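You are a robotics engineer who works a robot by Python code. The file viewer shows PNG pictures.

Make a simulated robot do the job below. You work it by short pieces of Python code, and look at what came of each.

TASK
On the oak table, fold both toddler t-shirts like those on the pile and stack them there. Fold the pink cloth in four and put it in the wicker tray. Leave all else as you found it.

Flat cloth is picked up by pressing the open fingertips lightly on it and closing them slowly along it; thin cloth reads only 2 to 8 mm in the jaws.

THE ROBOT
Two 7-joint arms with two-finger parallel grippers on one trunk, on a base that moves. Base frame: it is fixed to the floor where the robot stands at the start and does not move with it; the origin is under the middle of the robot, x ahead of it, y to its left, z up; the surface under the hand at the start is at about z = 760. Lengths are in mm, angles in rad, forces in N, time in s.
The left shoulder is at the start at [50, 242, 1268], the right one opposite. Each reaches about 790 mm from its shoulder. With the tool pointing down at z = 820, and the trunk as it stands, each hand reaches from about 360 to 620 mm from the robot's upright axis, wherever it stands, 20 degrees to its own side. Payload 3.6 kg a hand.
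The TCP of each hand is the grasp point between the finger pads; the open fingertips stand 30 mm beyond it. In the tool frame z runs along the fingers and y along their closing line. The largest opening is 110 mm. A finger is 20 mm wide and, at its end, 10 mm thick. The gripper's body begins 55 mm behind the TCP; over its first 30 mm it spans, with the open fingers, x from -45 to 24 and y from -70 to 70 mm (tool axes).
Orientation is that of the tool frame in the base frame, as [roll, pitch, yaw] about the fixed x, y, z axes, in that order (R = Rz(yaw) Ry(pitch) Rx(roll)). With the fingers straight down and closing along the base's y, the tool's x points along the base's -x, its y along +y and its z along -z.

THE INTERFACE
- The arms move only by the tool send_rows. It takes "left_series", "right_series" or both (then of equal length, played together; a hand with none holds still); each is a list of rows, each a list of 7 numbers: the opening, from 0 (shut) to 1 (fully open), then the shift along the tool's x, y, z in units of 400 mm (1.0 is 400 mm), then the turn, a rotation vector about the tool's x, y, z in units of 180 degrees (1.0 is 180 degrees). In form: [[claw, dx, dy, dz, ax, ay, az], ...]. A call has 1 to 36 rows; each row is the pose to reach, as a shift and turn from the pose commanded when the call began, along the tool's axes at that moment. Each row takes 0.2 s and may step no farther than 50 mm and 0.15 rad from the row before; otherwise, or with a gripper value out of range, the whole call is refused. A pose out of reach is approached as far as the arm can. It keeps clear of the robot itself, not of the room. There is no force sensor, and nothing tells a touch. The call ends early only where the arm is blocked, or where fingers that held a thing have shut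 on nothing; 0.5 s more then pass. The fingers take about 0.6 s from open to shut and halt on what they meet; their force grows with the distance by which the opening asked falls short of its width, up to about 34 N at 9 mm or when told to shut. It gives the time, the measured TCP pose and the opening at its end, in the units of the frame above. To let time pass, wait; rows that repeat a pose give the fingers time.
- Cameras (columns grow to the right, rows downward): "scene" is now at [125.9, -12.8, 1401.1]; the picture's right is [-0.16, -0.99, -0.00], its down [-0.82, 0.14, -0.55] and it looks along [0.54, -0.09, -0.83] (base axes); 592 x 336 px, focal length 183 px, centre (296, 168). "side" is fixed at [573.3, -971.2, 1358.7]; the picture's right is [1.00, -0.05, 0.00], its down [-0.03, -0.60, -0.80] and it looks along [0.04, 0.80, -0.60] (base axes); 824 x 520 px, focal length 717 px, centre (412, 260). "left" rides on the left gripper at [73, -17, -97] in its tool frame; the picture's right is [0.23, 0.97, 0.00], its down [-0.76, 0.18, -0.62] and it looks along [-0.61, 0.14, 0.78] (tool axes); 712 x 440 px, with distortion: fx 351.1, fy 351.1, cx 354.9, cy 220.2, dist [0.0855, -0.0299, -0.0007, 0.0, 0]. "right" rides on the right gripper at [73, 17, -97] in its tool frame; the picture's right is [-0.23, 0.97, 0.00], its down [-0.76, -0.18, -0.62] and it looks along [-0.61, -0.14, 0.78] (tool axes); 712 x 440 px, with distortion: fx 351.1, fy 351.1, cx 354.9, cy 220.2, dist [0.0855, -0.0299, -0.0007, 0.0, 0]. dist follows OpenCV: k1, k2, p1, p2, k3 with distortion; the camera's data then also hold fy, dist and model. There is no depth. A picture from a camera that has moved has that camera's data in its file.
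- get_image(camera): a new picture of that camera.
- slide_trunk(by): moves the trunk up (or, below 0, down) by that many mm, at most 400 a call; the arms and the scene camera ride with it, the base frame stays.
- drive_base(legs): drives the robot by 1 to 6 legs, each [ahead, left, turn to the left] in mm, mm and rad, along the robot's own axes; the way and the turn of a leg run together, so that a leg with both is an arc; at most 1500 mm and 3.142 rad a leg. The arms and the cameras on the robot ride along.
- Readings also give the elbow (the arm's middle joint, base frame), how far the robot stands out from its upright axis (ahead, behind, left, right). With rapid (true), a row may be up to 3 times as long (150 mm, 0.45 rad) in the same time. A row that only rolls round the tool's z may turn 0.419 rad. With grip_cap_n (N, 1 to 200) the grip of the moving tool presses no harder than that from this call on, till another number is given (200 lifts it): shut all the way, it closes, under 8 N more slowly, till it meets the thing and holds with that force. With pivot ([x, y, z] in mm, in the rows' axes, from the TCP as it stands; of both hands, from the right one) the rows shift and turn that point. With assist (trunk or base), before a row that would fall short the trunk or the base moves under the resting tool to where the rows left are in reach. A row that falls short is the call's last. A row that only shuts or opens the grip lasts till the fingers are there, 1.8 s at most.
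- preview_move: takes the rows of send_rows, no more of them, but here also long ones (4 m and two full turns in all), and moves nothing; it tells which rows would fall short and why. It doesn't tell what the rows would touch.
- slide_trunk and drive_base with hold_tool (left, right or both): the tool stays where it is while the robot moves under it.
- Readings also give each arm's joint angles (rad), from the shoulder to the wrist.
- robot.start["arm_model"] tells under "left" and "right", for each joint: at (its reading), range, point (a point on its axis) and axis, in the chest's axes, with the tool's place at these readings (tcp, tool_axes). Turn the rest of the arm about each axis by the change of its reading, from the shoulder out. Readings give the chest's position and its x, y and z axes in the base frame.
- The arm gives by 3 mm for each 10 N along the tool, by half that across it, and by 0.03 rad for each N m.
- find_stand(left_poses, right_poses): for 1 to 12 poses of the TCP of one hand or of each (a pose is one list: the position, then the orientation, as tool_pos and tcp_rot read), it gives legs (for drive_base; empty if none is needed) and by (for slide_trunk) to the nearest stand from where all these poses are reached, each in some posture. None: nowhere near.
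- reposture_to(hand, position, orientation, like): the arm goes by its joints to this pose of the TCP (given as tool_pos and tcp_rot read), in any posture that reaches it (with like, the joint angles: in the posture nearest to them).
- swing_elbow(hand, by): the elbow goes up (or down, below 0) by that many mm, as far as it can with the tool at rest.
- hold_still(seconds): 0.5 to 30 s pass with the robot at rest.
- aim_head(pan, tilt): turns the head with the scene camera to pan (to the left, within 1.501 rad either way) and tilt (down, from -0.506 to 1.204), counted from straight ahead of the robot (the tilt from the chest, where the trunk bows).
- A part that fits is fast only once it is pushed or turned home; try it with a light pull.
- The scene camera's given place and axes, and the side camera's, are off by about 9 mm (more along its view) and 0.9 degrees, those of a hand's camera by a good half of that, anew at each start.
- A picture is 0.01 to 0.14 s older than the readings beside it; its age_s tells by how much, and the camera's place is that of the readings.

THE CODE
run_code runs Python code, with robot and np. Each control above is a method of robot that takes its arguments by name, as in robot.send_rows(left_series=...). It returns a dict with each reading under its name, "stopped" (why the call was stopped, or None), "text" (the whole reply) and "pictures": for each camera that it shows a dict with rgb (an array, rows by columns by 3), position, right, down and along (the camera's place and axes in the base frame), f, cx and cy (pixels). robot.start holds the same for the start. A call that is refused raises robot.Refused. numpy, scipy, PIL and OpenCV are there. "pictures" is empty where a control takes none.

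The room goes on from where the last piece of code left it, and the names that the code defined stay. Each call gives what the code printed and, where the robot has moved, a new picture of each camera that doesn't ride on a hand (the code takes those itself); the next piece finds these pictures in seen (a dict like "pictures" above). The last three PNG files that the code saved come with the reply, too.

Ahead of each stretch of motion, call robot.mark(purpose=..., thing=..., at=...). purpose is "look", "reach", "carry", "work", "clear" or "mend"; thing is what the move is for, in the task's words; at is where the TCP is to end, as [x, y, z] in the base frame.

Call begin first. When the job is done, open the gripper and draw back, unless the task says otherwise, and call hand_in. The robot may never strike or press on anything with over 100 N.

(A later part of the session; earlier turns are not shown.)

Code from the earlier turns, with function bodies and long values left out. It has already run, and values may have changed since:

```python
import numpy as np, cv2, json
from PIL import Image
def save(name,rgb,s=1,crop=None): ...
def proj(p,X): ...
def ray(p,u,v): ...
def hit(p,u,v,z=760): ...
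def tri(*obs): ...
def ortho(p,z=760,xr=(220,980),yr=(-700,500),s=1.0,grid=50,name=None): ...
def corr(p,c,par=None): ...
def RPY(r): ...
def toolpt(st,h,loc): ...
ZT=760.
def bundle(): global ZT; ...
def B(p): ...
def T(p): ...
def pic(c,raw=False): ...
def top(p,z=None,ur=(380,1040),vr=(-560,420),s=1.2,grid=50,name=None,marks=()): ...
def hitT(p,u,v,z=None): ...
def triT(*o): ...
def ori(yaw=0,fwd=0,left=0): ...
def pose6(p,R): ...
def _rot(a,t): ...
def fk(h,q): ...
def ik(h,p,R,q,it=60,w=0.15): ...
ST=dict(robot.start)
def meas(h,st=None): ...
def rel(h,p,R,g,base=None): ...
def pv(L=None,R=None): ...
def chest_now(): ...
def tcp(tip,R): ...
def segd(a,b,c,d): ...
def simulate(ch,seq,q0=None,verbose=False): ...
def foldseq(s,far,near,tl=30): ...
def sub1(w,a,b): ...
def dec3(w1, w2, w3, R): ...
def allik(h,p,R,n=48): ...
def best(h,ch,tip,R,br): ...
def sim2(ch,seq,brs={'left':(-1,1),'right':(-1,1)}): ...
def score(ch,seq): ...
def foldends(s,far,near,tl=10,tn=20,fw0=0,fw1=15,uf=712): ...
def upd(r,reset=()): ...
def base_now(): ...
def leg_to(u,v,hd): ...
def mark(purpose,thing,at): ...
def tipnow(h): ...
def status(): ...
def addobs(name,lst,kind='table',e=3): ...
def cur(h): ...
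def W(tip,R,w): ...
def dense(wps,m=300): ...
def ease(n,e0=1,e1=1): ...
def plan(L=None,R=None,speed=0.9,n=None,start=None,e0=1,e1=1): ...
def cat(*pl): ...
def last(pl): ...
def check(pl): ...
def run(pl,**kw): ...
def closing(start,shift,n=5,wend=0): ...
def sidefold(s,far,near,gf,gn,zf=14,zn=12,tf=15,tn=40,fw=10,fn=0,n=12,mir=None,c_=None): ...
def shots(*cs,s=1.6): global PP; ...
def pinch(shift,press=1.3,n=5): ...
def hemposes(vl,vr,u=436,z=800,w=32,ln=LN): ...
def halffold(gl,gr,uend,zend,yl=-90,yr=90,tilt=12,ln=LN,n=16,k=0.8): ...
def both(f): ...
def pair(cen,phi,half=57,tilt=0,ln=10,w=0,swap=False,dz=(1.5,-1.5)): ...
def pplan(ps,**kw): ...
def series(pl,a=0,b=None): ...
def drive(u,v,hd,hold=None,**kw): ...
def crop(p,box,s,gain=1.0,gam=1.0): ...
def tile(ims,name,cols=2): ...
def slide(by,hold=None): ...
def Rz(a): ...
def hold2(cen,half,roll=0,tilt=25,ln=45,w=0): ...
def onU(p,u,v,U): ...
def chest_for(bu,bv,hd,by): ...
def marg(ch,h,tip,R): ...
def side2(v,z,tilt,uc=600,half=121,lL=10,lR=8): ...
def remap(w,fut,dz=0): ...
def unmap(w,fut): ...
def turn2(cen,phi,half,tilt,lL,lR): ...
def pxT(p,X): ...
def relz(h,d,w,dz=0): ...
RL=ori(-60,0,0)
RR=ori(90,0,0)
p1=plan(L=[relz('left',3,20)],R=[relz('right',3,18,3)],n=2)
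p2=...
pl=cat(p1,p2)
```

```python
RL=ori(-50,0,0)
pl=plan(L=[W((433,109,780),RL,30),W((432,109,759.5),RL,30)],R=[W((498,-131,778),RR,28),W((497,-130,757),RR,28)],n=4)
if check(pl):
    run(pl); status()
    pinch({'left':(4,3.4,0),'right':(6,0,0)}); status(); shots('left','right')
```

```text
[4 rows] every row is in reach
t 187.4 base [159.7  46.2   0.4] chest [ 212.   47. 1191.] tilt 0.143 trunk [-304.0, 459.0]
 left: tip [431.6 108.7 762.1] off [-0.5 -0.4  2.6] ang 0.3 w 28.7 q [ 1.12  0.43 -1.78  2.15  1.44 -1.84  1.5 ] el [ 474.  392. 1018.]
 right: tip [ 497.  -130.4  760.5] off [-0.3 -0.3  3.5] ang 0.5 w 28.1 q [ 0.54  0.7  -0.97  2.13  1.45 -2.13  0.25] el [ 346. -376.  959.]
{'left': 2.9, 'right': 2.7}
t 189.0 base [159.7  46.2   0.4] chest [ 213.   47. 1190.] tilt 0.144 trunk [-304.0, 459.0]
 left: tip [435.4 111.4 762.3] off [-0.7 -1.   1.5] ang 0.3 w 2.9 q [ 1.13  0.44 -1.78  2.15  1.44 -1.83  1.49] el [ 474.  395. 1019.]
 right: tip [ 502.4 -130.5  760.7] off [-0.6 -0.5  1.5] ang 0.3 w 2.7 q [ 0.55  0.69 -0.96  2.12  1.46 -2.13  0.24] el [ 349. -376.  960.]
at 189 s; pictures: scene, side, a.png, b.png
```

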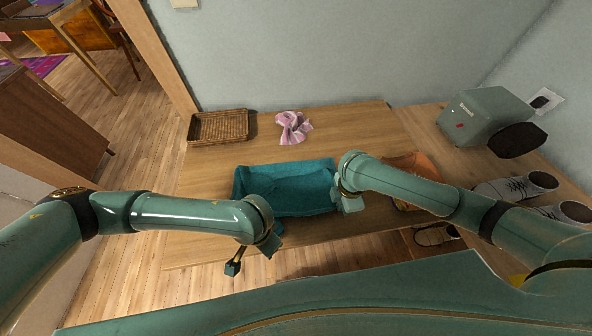

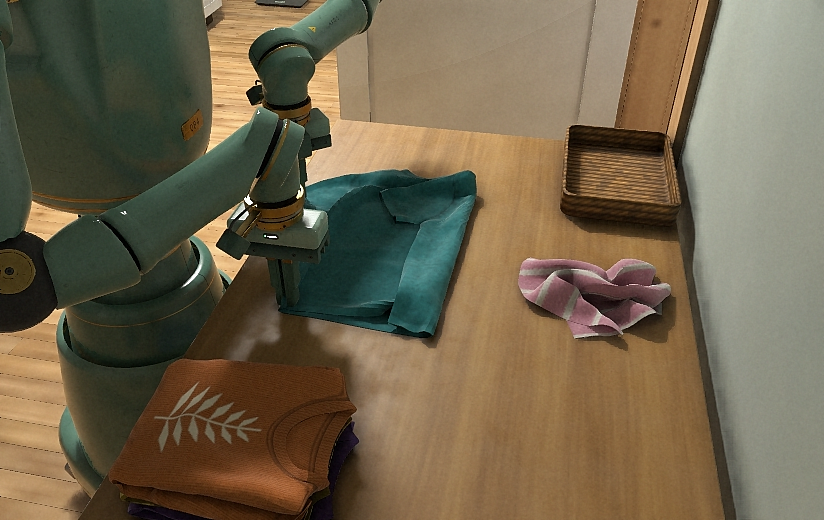

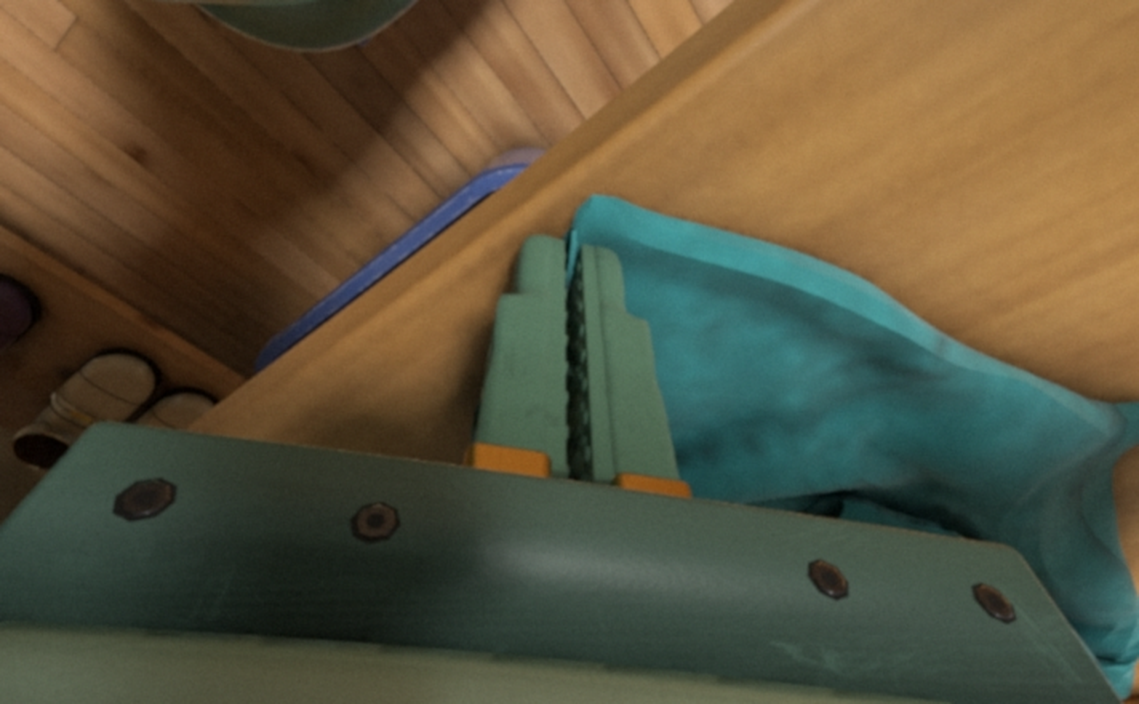

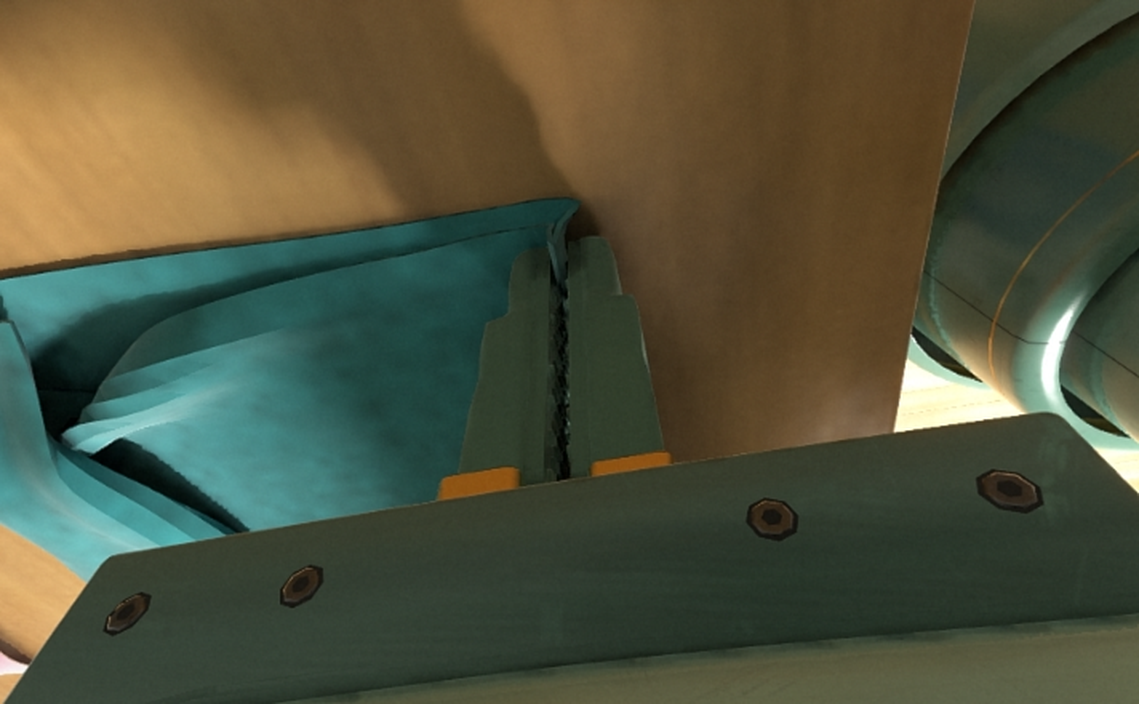

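```python
gl=cur('left')[0]; g=cur('right')[0]; n=15
Lw=[W((431,111,782),ori(-52,0,0),0),W((448,113,828),ori(-62,-2,0),0),W((495,116,862),ori(-75,-5,0),0),W((560,118,870),ori(-88,-8,0),0),W((622,118,842),ori(-102,-12,0),0),W((652,117,805),ori(-110,-14,0),0),W((660,116,ZT+27),ori(-112,-15,0),0)]
pL=plan(L=Lw,n=n); r=(582-g[0])/2; pr=[]
for t in ease(n):
    t2=np.clip((t-0.05)/0.95,0,1); a=np.pi*t2
    pr.append((np.array([g[0]+r*(1-np.cos(a))-4*np.sin(a)*(1-t2),g[1]-5*min(1,3*t),g[2]+(ZT+19-g[2])*t2+r*0.9*np.sin(a)+3*min(1,8*t)*(1-t2)]),ori(90,-38*t2,0),0.))
pl={'left':pL['left'],'right':pr}
if check(pl):
    mark('work','teal t-shirt: fold near side in',(667,116,ZT+56))
    run(pl); status(); shots('left','right','topscene')
```

```text
[15 rows] every row is in reach
t 192.5 base [159.7  46.2   0.4] chest [ 214.   46. 1190.] tilt 0.145 trunk [-304.0, 459.0]
 left: tip [660.3 115.1 784.2] off [ 0.2 -1.  -0.2] ang 0.2 w 2.7 q [ 1.22  0.17 -1.32  1.06  1.92 -2.   -0.44] el [ 510.  313. 1044.]
 right: tip [ 581.8 -135.7  776.4] off [-0.4 -0.8  0.1] ang 0.5 w 2.5 q [ 1.07  0.39 -1.19  1.11  2.37 -2.48  0.09] el [ 478. -288. 1016.]
at 193 s; pictures: scene, side, a.png, b.png, c.png
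```

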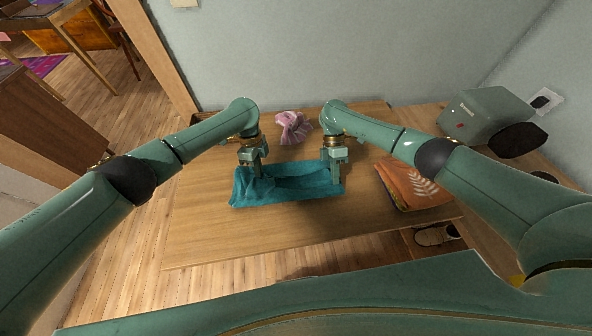

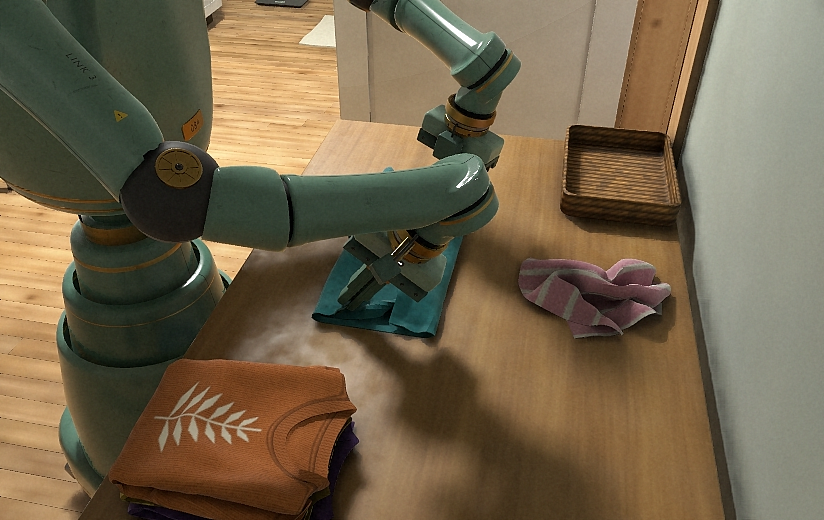

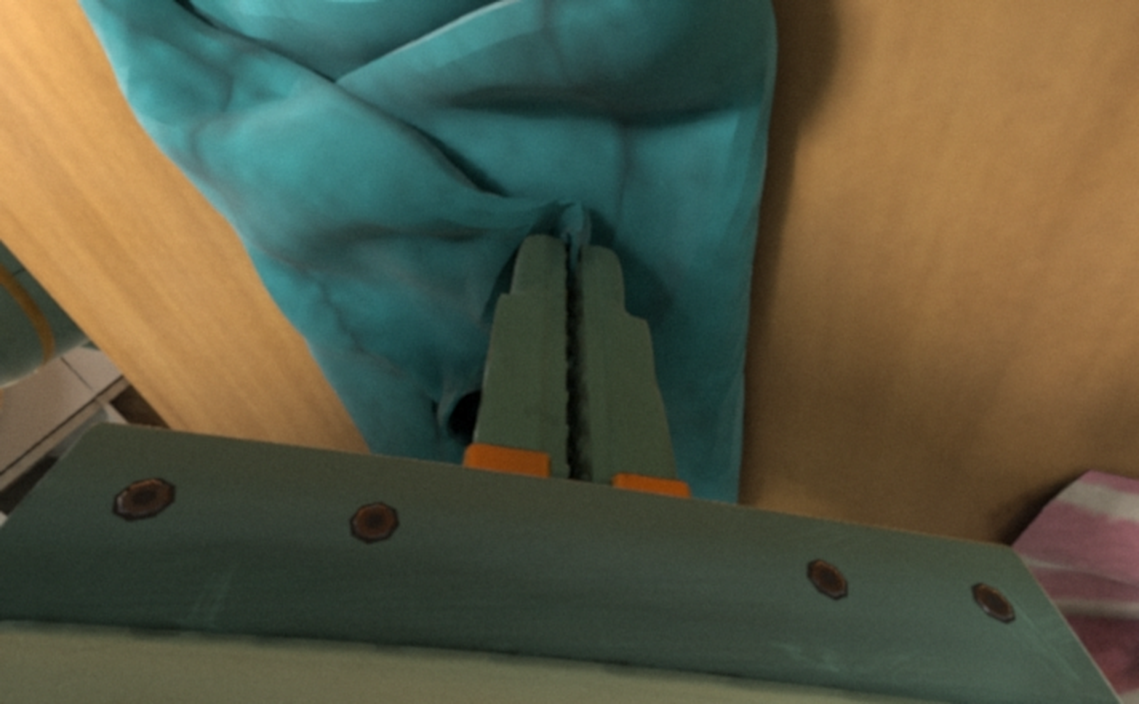

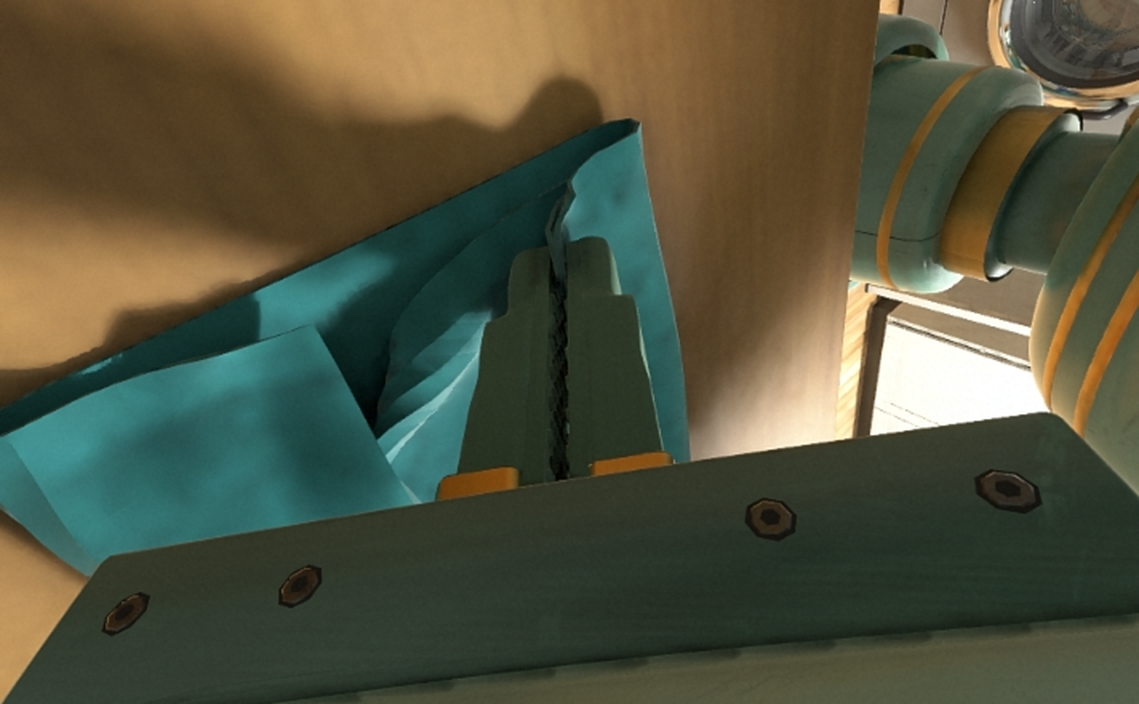

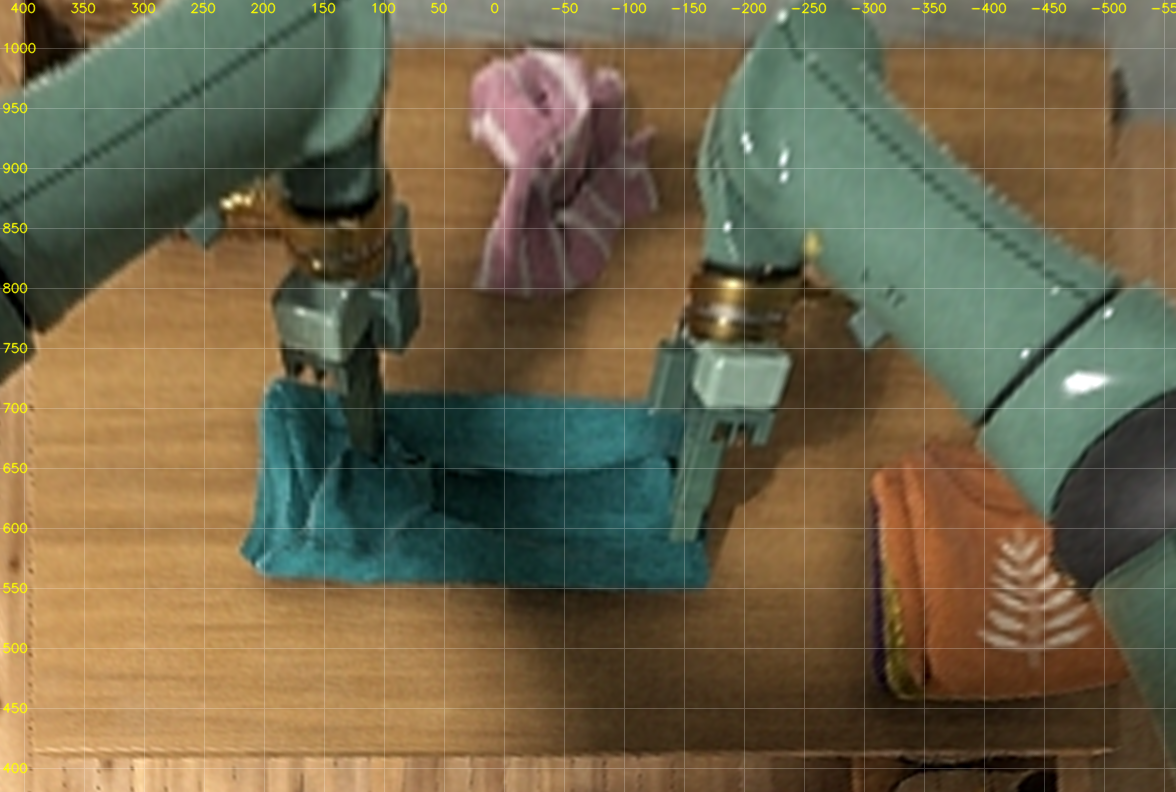

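```python
def pr2(cen,phi,half,tilt,lL,lR,w=0,dz=(1.5,-1.5)):
    Z_=Rz(phi);cen=np.array(cen,float)
    return {'left':W(cen+Z_@[0,half,dz[0]],Z_@ori(-90,tilt,-lL),w),'right':W(cen+Z_@[0,-half,dz[1]],Z_@ori(90,tilt,lR),w)}
for by in (-80,-150,-200):
  ch=chest_for(165,0,0,by)
  for lL,lR in((10,10),(4,16)):
    print(by,lL,lR)
    for z in (762,900):
        print('  z',z,[(v,marg(ch,'left',*pr2((629,v,z),-90,57,0,lL,lR)['left'][:2]),marg(ch,'right',*pr2((629,v,z),-90,57,0,lL,lR)['right'][:2])) for v in (-120,-80,-40,0,80,120,160)])
```

```text
-80 10 10
  z 762 [(-120, -1.5, 3.4), (-80, -0.7, 2.9), (-40, -0.1, 2.5), (0, 0.5, 2.1), (80, 1.5, 1.3), (120, 1.8, 0.8), (160, 2.1, 0.3)]
  z 900 [(-120, -0.7, 2.4), (-80, 0.3, 2.6), (-40, 1.0, 2.4), (0, 1.5, 2.2), (80, 2.3, 1.3), (120, 2.2, 0.9), (160, 2.2, 0.4)]
-80 4 16
  z 762 [(-120, -0.9, 3.3), (-80, -0.1, 3.0), (-40, 0.6, 2.6), (0, 1.2, 2.1), (80, 2.2, 1.3), (120, 2.5, 0.8), (160, 2.8, 0.4)]
  z 900 [(-120, 0.1, 1.7), (-80, 0.7, 2.3), (-40, 1.2, 2.2), (0, 1.7, 2.0), (80, 2.5, 1.3), (120, 2.6, 0.9), (160, 2.6, 0.4)]
-150 10 10
  z 762 [(-120, -0.7, 2.5), (-80, 0.5, 2.6), (-40, 1.1, 2.4), (0, 1.6, 2.1), (80, 2.4, 1.3), (120, 2.7, 0.9), (160, 2.8, 0.4)]
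  z 900 [(-120, 0.2, 1.4), (-80, 0.8, 2.0), (-40, 1.3, 2.4), (0, 1.6, 2.1), (80, 1.6, 1.3), (120, 1.5, 0.9), (160, 1.5, 0.4)]
-150 4 16
  z 762 [(-120, 0.2, 1.9), (-80, 0.8, 2.4), (-40, 1.3, 2.1), (0, 1.7, 2.0), (80, 2.5, 1.3), (120, 2.9, 0.9), (160, 3.2, 0.4)]
  z 900 [(-120, 0.4, 0.8), (-80, 0.9, 1.4), (-40, 1.4, 1.9), (0, 1.8, 1.9), (80, 2.0, 1.2), (120, 1.9, 0.8), (160, 1.9, 0.4)]
-200 10 10
  z 762 [(-120, 0.3, 1.4), (-80, 0.8, 2.0), (-40, 1.3, 2.1), (0, 1.8, 2.0), (80, 2.4, 1.3), (120, 2.4, 0.8), (160, 2.3, 0.4)]
  z 900 [(-120, 0.3, 1.1), (-80, 0.9, 1.8), (-40, 1.2, 2.3), (0, 1.1, 2.0), (80, 1.0, 1.3), (120, 1.0, 0.8), (160, 1.0, 0.4)]
-200 4 16
  z 762 [(-120, 0.5, 0.8), (-80, 1.0, 1.5), (-40, 1.4, 1.7), (0, 1.9, 1.6), (80, 2.7, 1.2), (120, 2.8, 0.8), (160, 2.8, 0.4)]
  z 900 [(-120, 0.5, 0.4), (-80, 1.0, 1.1), (-40, 1.4, 1.9), (0, 1.5, 2.0), (80, 1.4, 1.2), (120, 1.4, 0.8), (160, 1.4, 0.4)]
at 193 s; pictures: none, as the robot has not moved
```

```python
def relz(h,d,w,dz=0,du=0,dv=0):
    t,R,_=cur(h); return W(t-d*R[:,2]+[du,dv,dz],R,w)
BV=-118; dvb=46.2-BV
hov=pr2((627,-138+dvb,835),-90,57,0,4,16,w=40)
p1=plan(L=[relz('left',2,20,1,3)],R=[relz('right',3,18,3)],n=2)
p2=plan(L=[relz('left',28,26,4,6),W((684,80,850),ori(-145,-8,0),34),hov['left']],
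        R=[relz('right',28,22,10),W((590,-70,845),ori(50,-8,0),32),hov['right']],start=last(p1))
pl=cat(p1,p2)
for a,b in list(zip(pl['left'],pl['right']))[::2]: print(a[0].round(0),b[0].round(0))
if check(pl):
    mark('reach','teal t-shirt hem',(627,-140,792))
    run(pl); drive(165,BV,0); status(); shots('left','right','topscene')
```

```text
[662. 116. 786.] [ 583. -135.  779.]
[669. 116. 803.] [ 596. -135.  802.]
[678. 113. 830.] [ 598. -127.  827.]
[682. 102. 842.] [ 595. -105.  839.]
[684.  88. 849.] [591. -79. 845.]
[684.  74. 850.] [588. -56. 845.]
[684.  60. 849.] [583. -31. 844.]
[684.  45. 845.] [577.  -5. 841.]
[684.  30. 839.] [571.  20. 835.]
[18 rows] every row is in reach
t 198.5 base [ 165.8 -117.8   -0.3] chest [ 217. -119. 1190.] tilt 0.145 trunk [-304.0, 459.0]
 left: tip [ 687.6 -143.5  836.2] off [0. 0. 0.] ang 0.0 w 39.5 q [ 1.25 -0.04 -1.21  1.03  1.72 -2.04 -1.48] el [ 520.   82. 1058.]
 right: tip [ 573.5 -142.2  833.8] off [0. 0. 0.] ang 0.0 w 38.0 q [ 1.18  0.31 -1.5   1.97  1.47 -2.06  2.28] el [ 497. -430. 1032.]
at 198 s; pictures: scene, side, a.png, b.png, c.png
```

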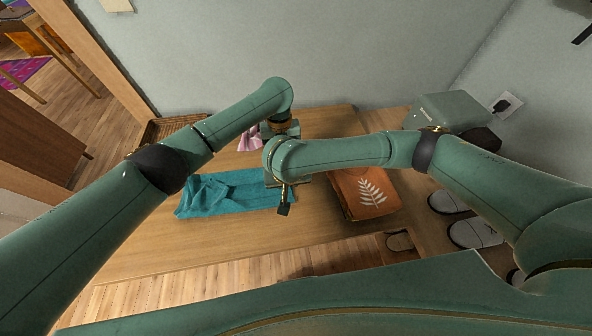

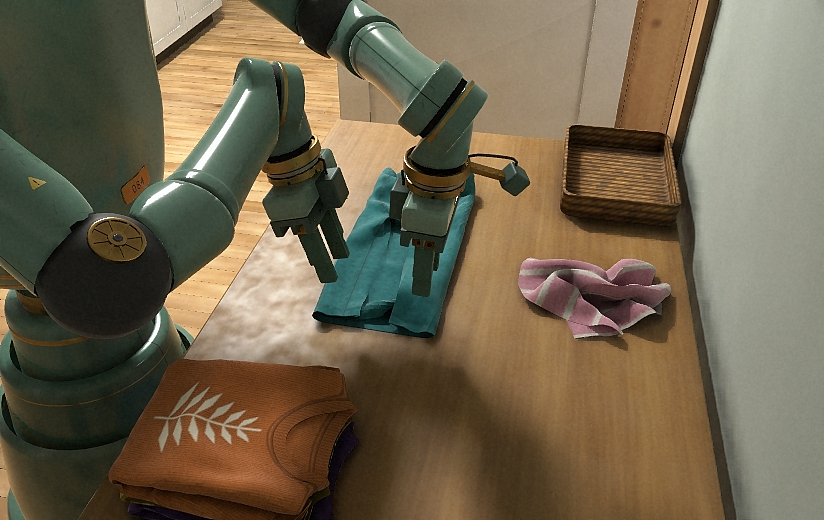

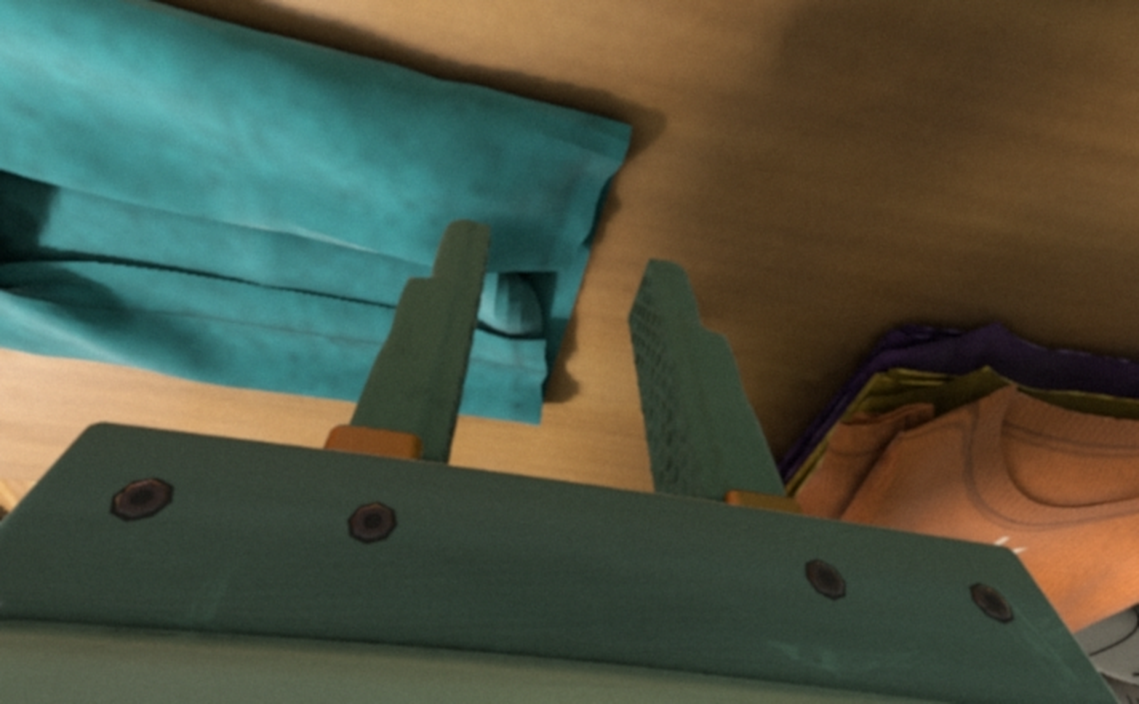

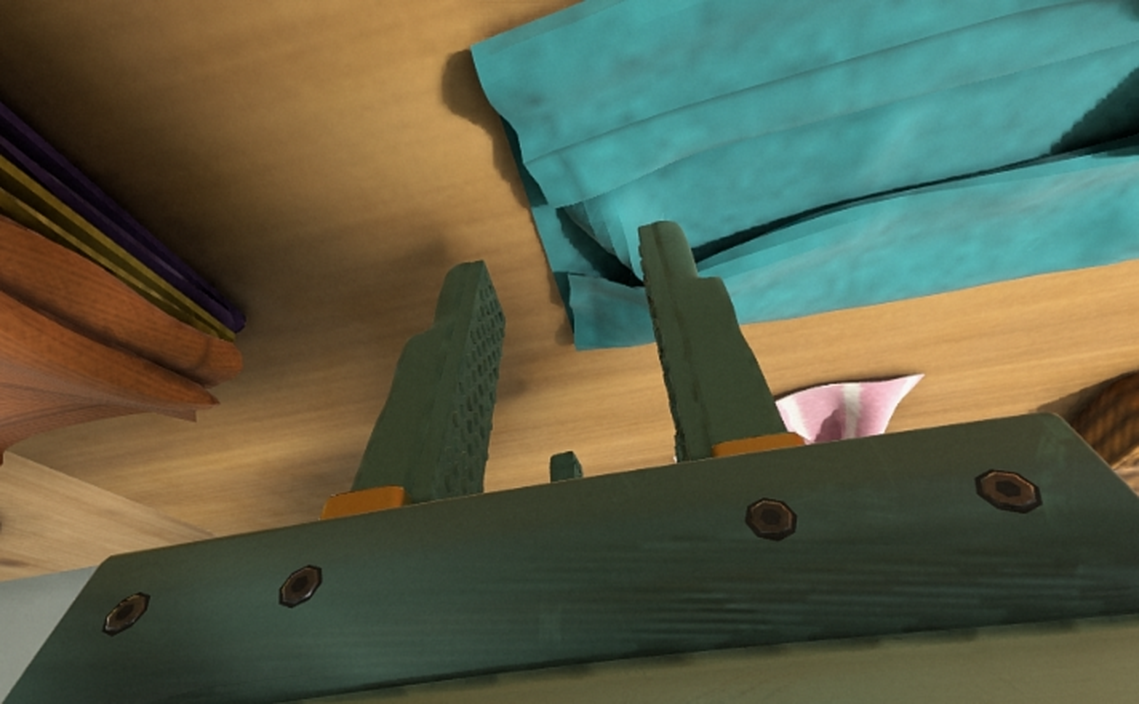

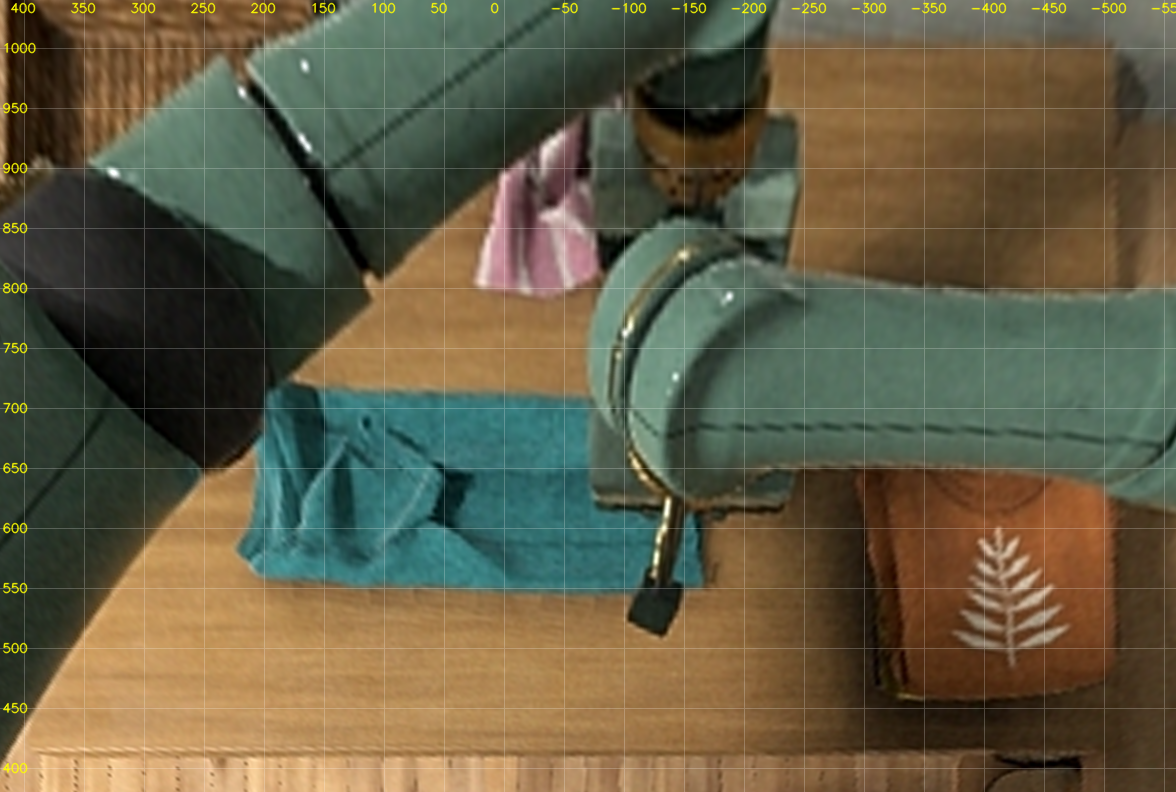

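```python
L_,R_=PP['left'],PP['right']
def tr(a,b): return triT((L_,a[0]/1.6,a[1]/1.6),(R_,b[0]/1.6,b[1]/1.6))
print('far corner',tr((632,125),(576,350)))
print('near corner',tr((540,423),(471,46)))
print('far flap corner',tr((556,272),(567,275)))
print('near flap corner',tr((546,340),(548,203)))
print('hem bottom L',[hitT(L_,x/1.6,y/1.6,759).round(0) for x,y in((610,185),(590,250),(570,320),(548,385))])
print('hem bottom R',[hitT(R_,x/1.6,y/1.6,759).round(0) for x,y in((503,125),(530,205),(552,270),(572,330))])
print('orange neck',triT((L_,1012/1.6,388/1.6),(PP['side'],356,410)))
top(R_,ur=(500,760),vr=(-200,60),s=3.4,grid=20,name='a.png',z=ZT+8)
top(L_,ur=(500,760),vr=(-200,60),s=3.4,grid=20,name='b.png',z=ZT+8);
```

```text
far corner (array([ 703.4, -162.9,  765.5]), array([1.6, 1.6]))
near corner (array([ 545.7, -160.1,  766.4]), array([0.7, 0.7]))
far flap corner (array([ 642.5, -151.5,  769.9]), array([3.7, 3.7]))
near flap corner (array([ 604.7, -152.3,  768.2]), array([1.2, 1.2]))
hem bottom L [array([ 679., -161.,  759.]), array([ 649., -160.,  759.]), array([ 611., -161.,  759.]), array([ 567., -159.,  759.])]
hem bottom R [array([ 576., -161.,  759.]), array([ 611., -162.,  759.]), array([ 649., -163.,  759.]), array([ 695., -164.,  759.])]
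orange neck (array([ 649.7, -326.2,  800.6]), array([0.3, 0.3]))
at 198 s; pictures: a.png, b.png
```

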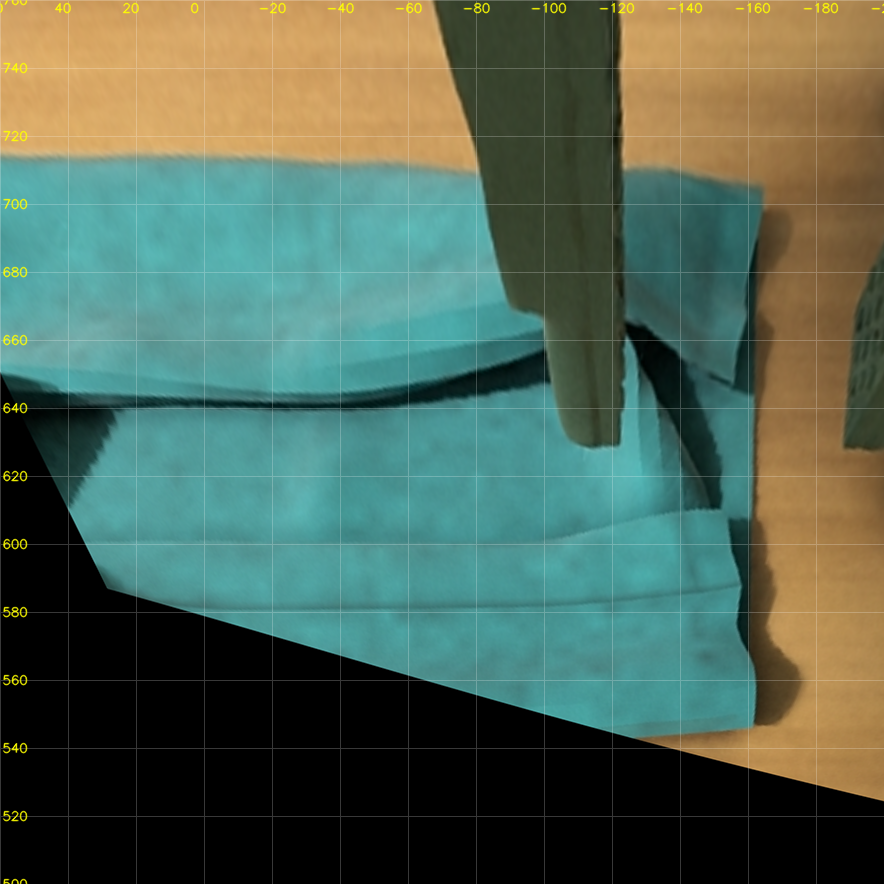

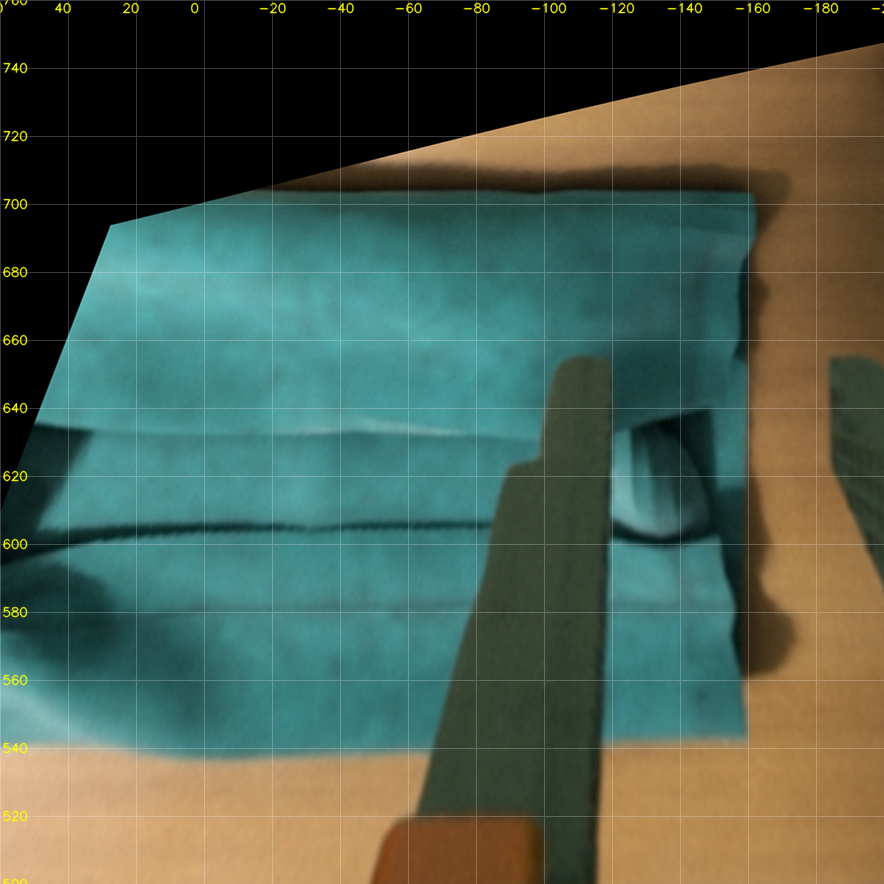

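```python
g1=pr2((625,-146,790),-90,57,0,4,16,w=40); g2=pr2((625,-146,760.8),-90,57,0,4,16,w=40,dz=(1,-1))
pl=pplan([g1,g2],n=5)
if check(pl):
    run(pl); status()
    pinch({'left':(0,9,0),'right':(0,9,0)}); status(); shots('left','right')
```

```text
[5 rows] every row is in reach
t 200.0 base [ 165.8 -117.9   -0.3] chest [ 216. -118. 1191.] tilt 0.143 trunk [-304.0, 459.0]
 left: tip [ 681.9 -145.6  764.4] off [-0.1  0.2  2.6] ang 0.4 w 39.7 q [ 1.15 -0.1  -1.24  0.85  1.53 -1.83 -1.66] el [ 503.   62. 1032.]
 right: tip [ 568.5 -145.5  764.3] off [0.4 0.3 4.5] ang 0.6 w 40.5 q [ 1.03  0.32 -1.55  1.86  1.21 -1.87  2.12] el [ 470. -434.  996.]
{'left': 3.2, 'right': 8.2}
t 206.4 base [ 165.8 -117.9   -0.3] chest [ 217. -118. 1191.] tilt 0.144 trunk [-304.0, 459.0]
 left: tip [ 682.4 -136.9  764.7] off [0.4 0.1 1.6] ang 0.1 w 3.2 q [ 1.14 -0.07 -1.23  0.9   1.54 -1.84 -1.66] el [ 503.   73. 1029.]
 right: tip [ 568.  -136.9  765.2] off [0.  0.1 2.2] ang 0.2 w 8.2 q [ 1.03  0.29 -1.55  1.84  1.22 -1.89  2.14] el [ 473. -424.  995.]
at 206 s; pictures: scene, side, a.png, b.png
```

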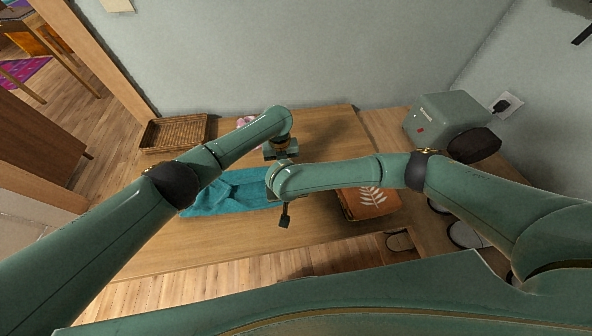

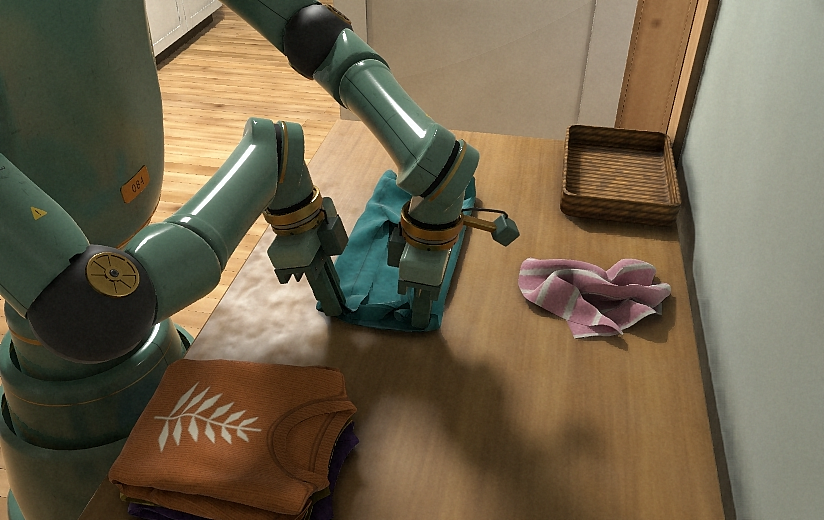

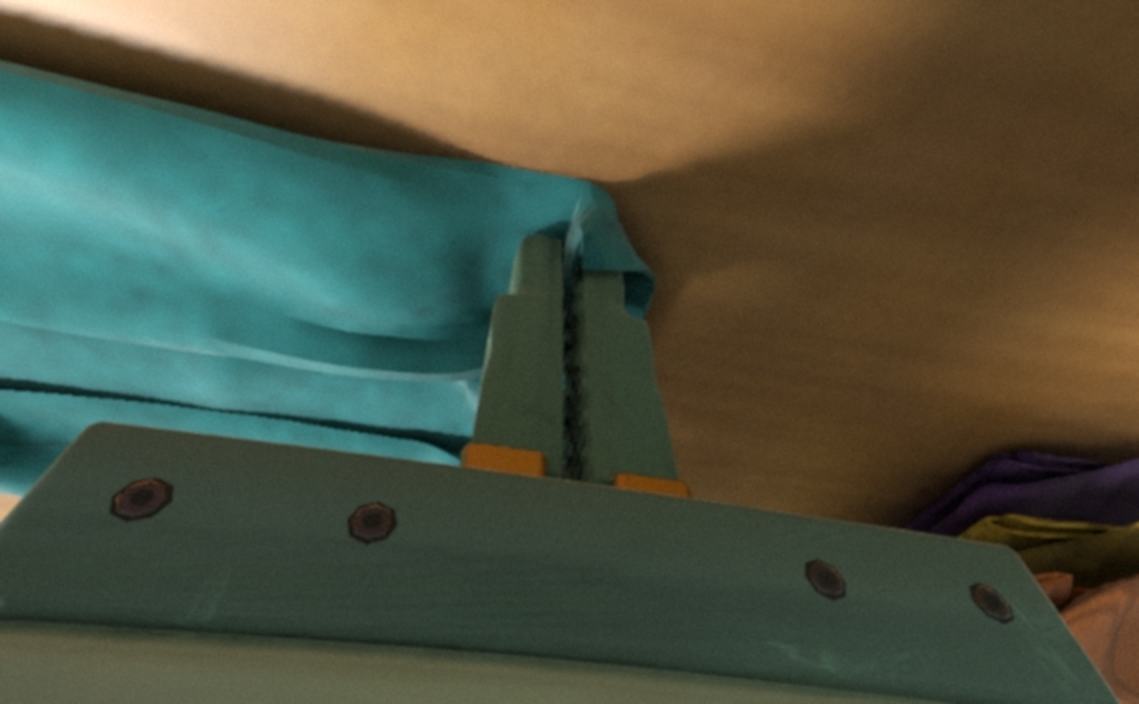

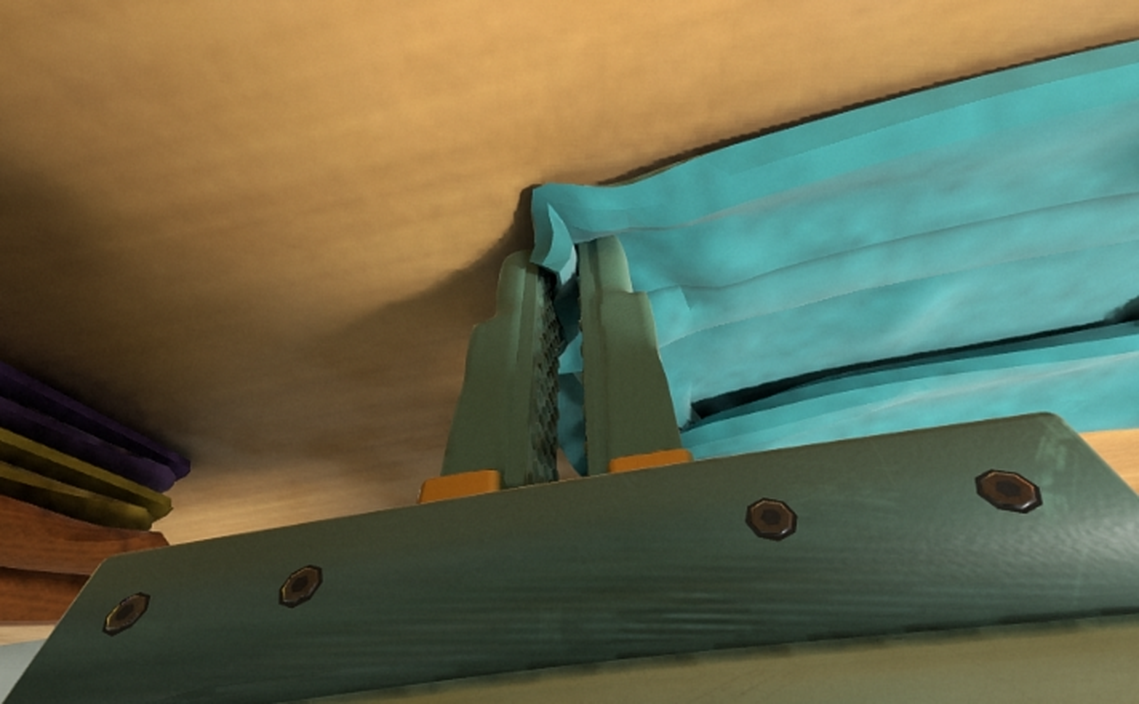

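```python
Image.fromarray(crop(PP['left'],(280,90,440,240),6,gain=1.8)).save('a.png')
Image.fromarray(crop(PP['side'],(300,270,470,350),7,gain=1.8)).save('b.png')
```

```text
at 206 s; pictures: a.png, b.png
```

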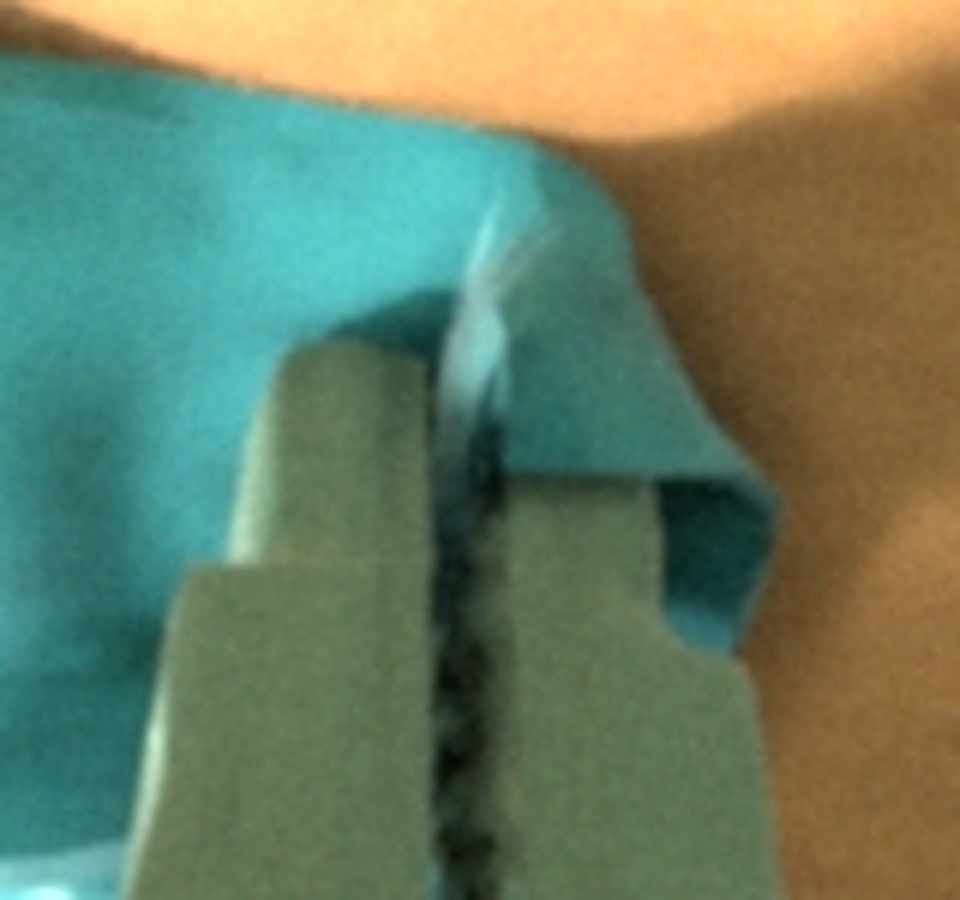

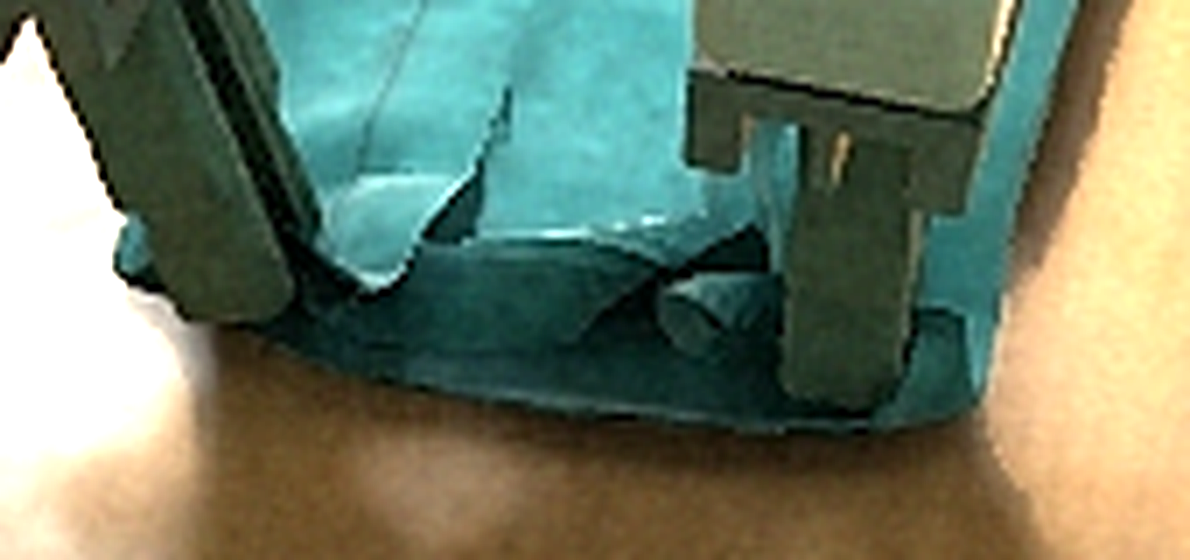

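```python
def P_(u,v,z,t,lL=4,lR=16,w=0): return pr2((u,v,z),-90,57,t,lL,lR,w=w,dz=(1,-1))
pl=pplan([P_(625,-133,795,0),P_(626,-112,842,0),P_(627,-72,876,2)],n=6)
if check(pl):
    mark('work','teal t-shirt: fold hem to collar',(633,176,ZT+60))
    ok=run(pl); status()
    if ok and min(ST['left_grip_width'],ST['right_grip_width'])>1.5:
        drive(168,68,0); status()
    shots('left','right','scene')
```

```text
[6 rows] every row is in reach
t 208.1 base [ 165.7 -117.9   -0.3] chest [ 217. -118. 1191.] tilt 0.145 trunk [-304.0, 459.0]
 left: tip [683.9 -71.  877.2] off [-0.1  0.9  0.2] ang 0.2 w 3.2 q [ 1.27  0.22 -1.17  1.35  1.91 -2.17 -1.37] el [ 523.  164. 1064.]
 right: tip [570.1 -71.9 875.1] off [0.1 0.1 0.1] ang 0.0 w 3.2 q [ 1.3   0.06 -1.51  1.81  1.67 -2.2   2.44] el [ 521. -352. 1062.]
t 210.1 base [168.5  66.4  -0.1] chest [ 220.   66. 1191.] tilt 0.144 trunk [-304.0, 459.0]
 left: tip [686.6 115.4 877.3] off [0. 0. 0.] ang 0.0 w 3.2 q [ 1.27  0.22 -1.17  1.35  1.91 -2.17 -1.37] el [ 525.  349. 1064.]
 right: tip [572.1 114.6 875.3] off [0. 0. 0.] ang 0.0 w 3.2 q [ 1.3   0.06 -1.51  1.82  1.67 -2.2   2.44] el [ 526. -167. 1062.]
at 210 s; pictures: scene, side, a.png, b.png, c.png
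```

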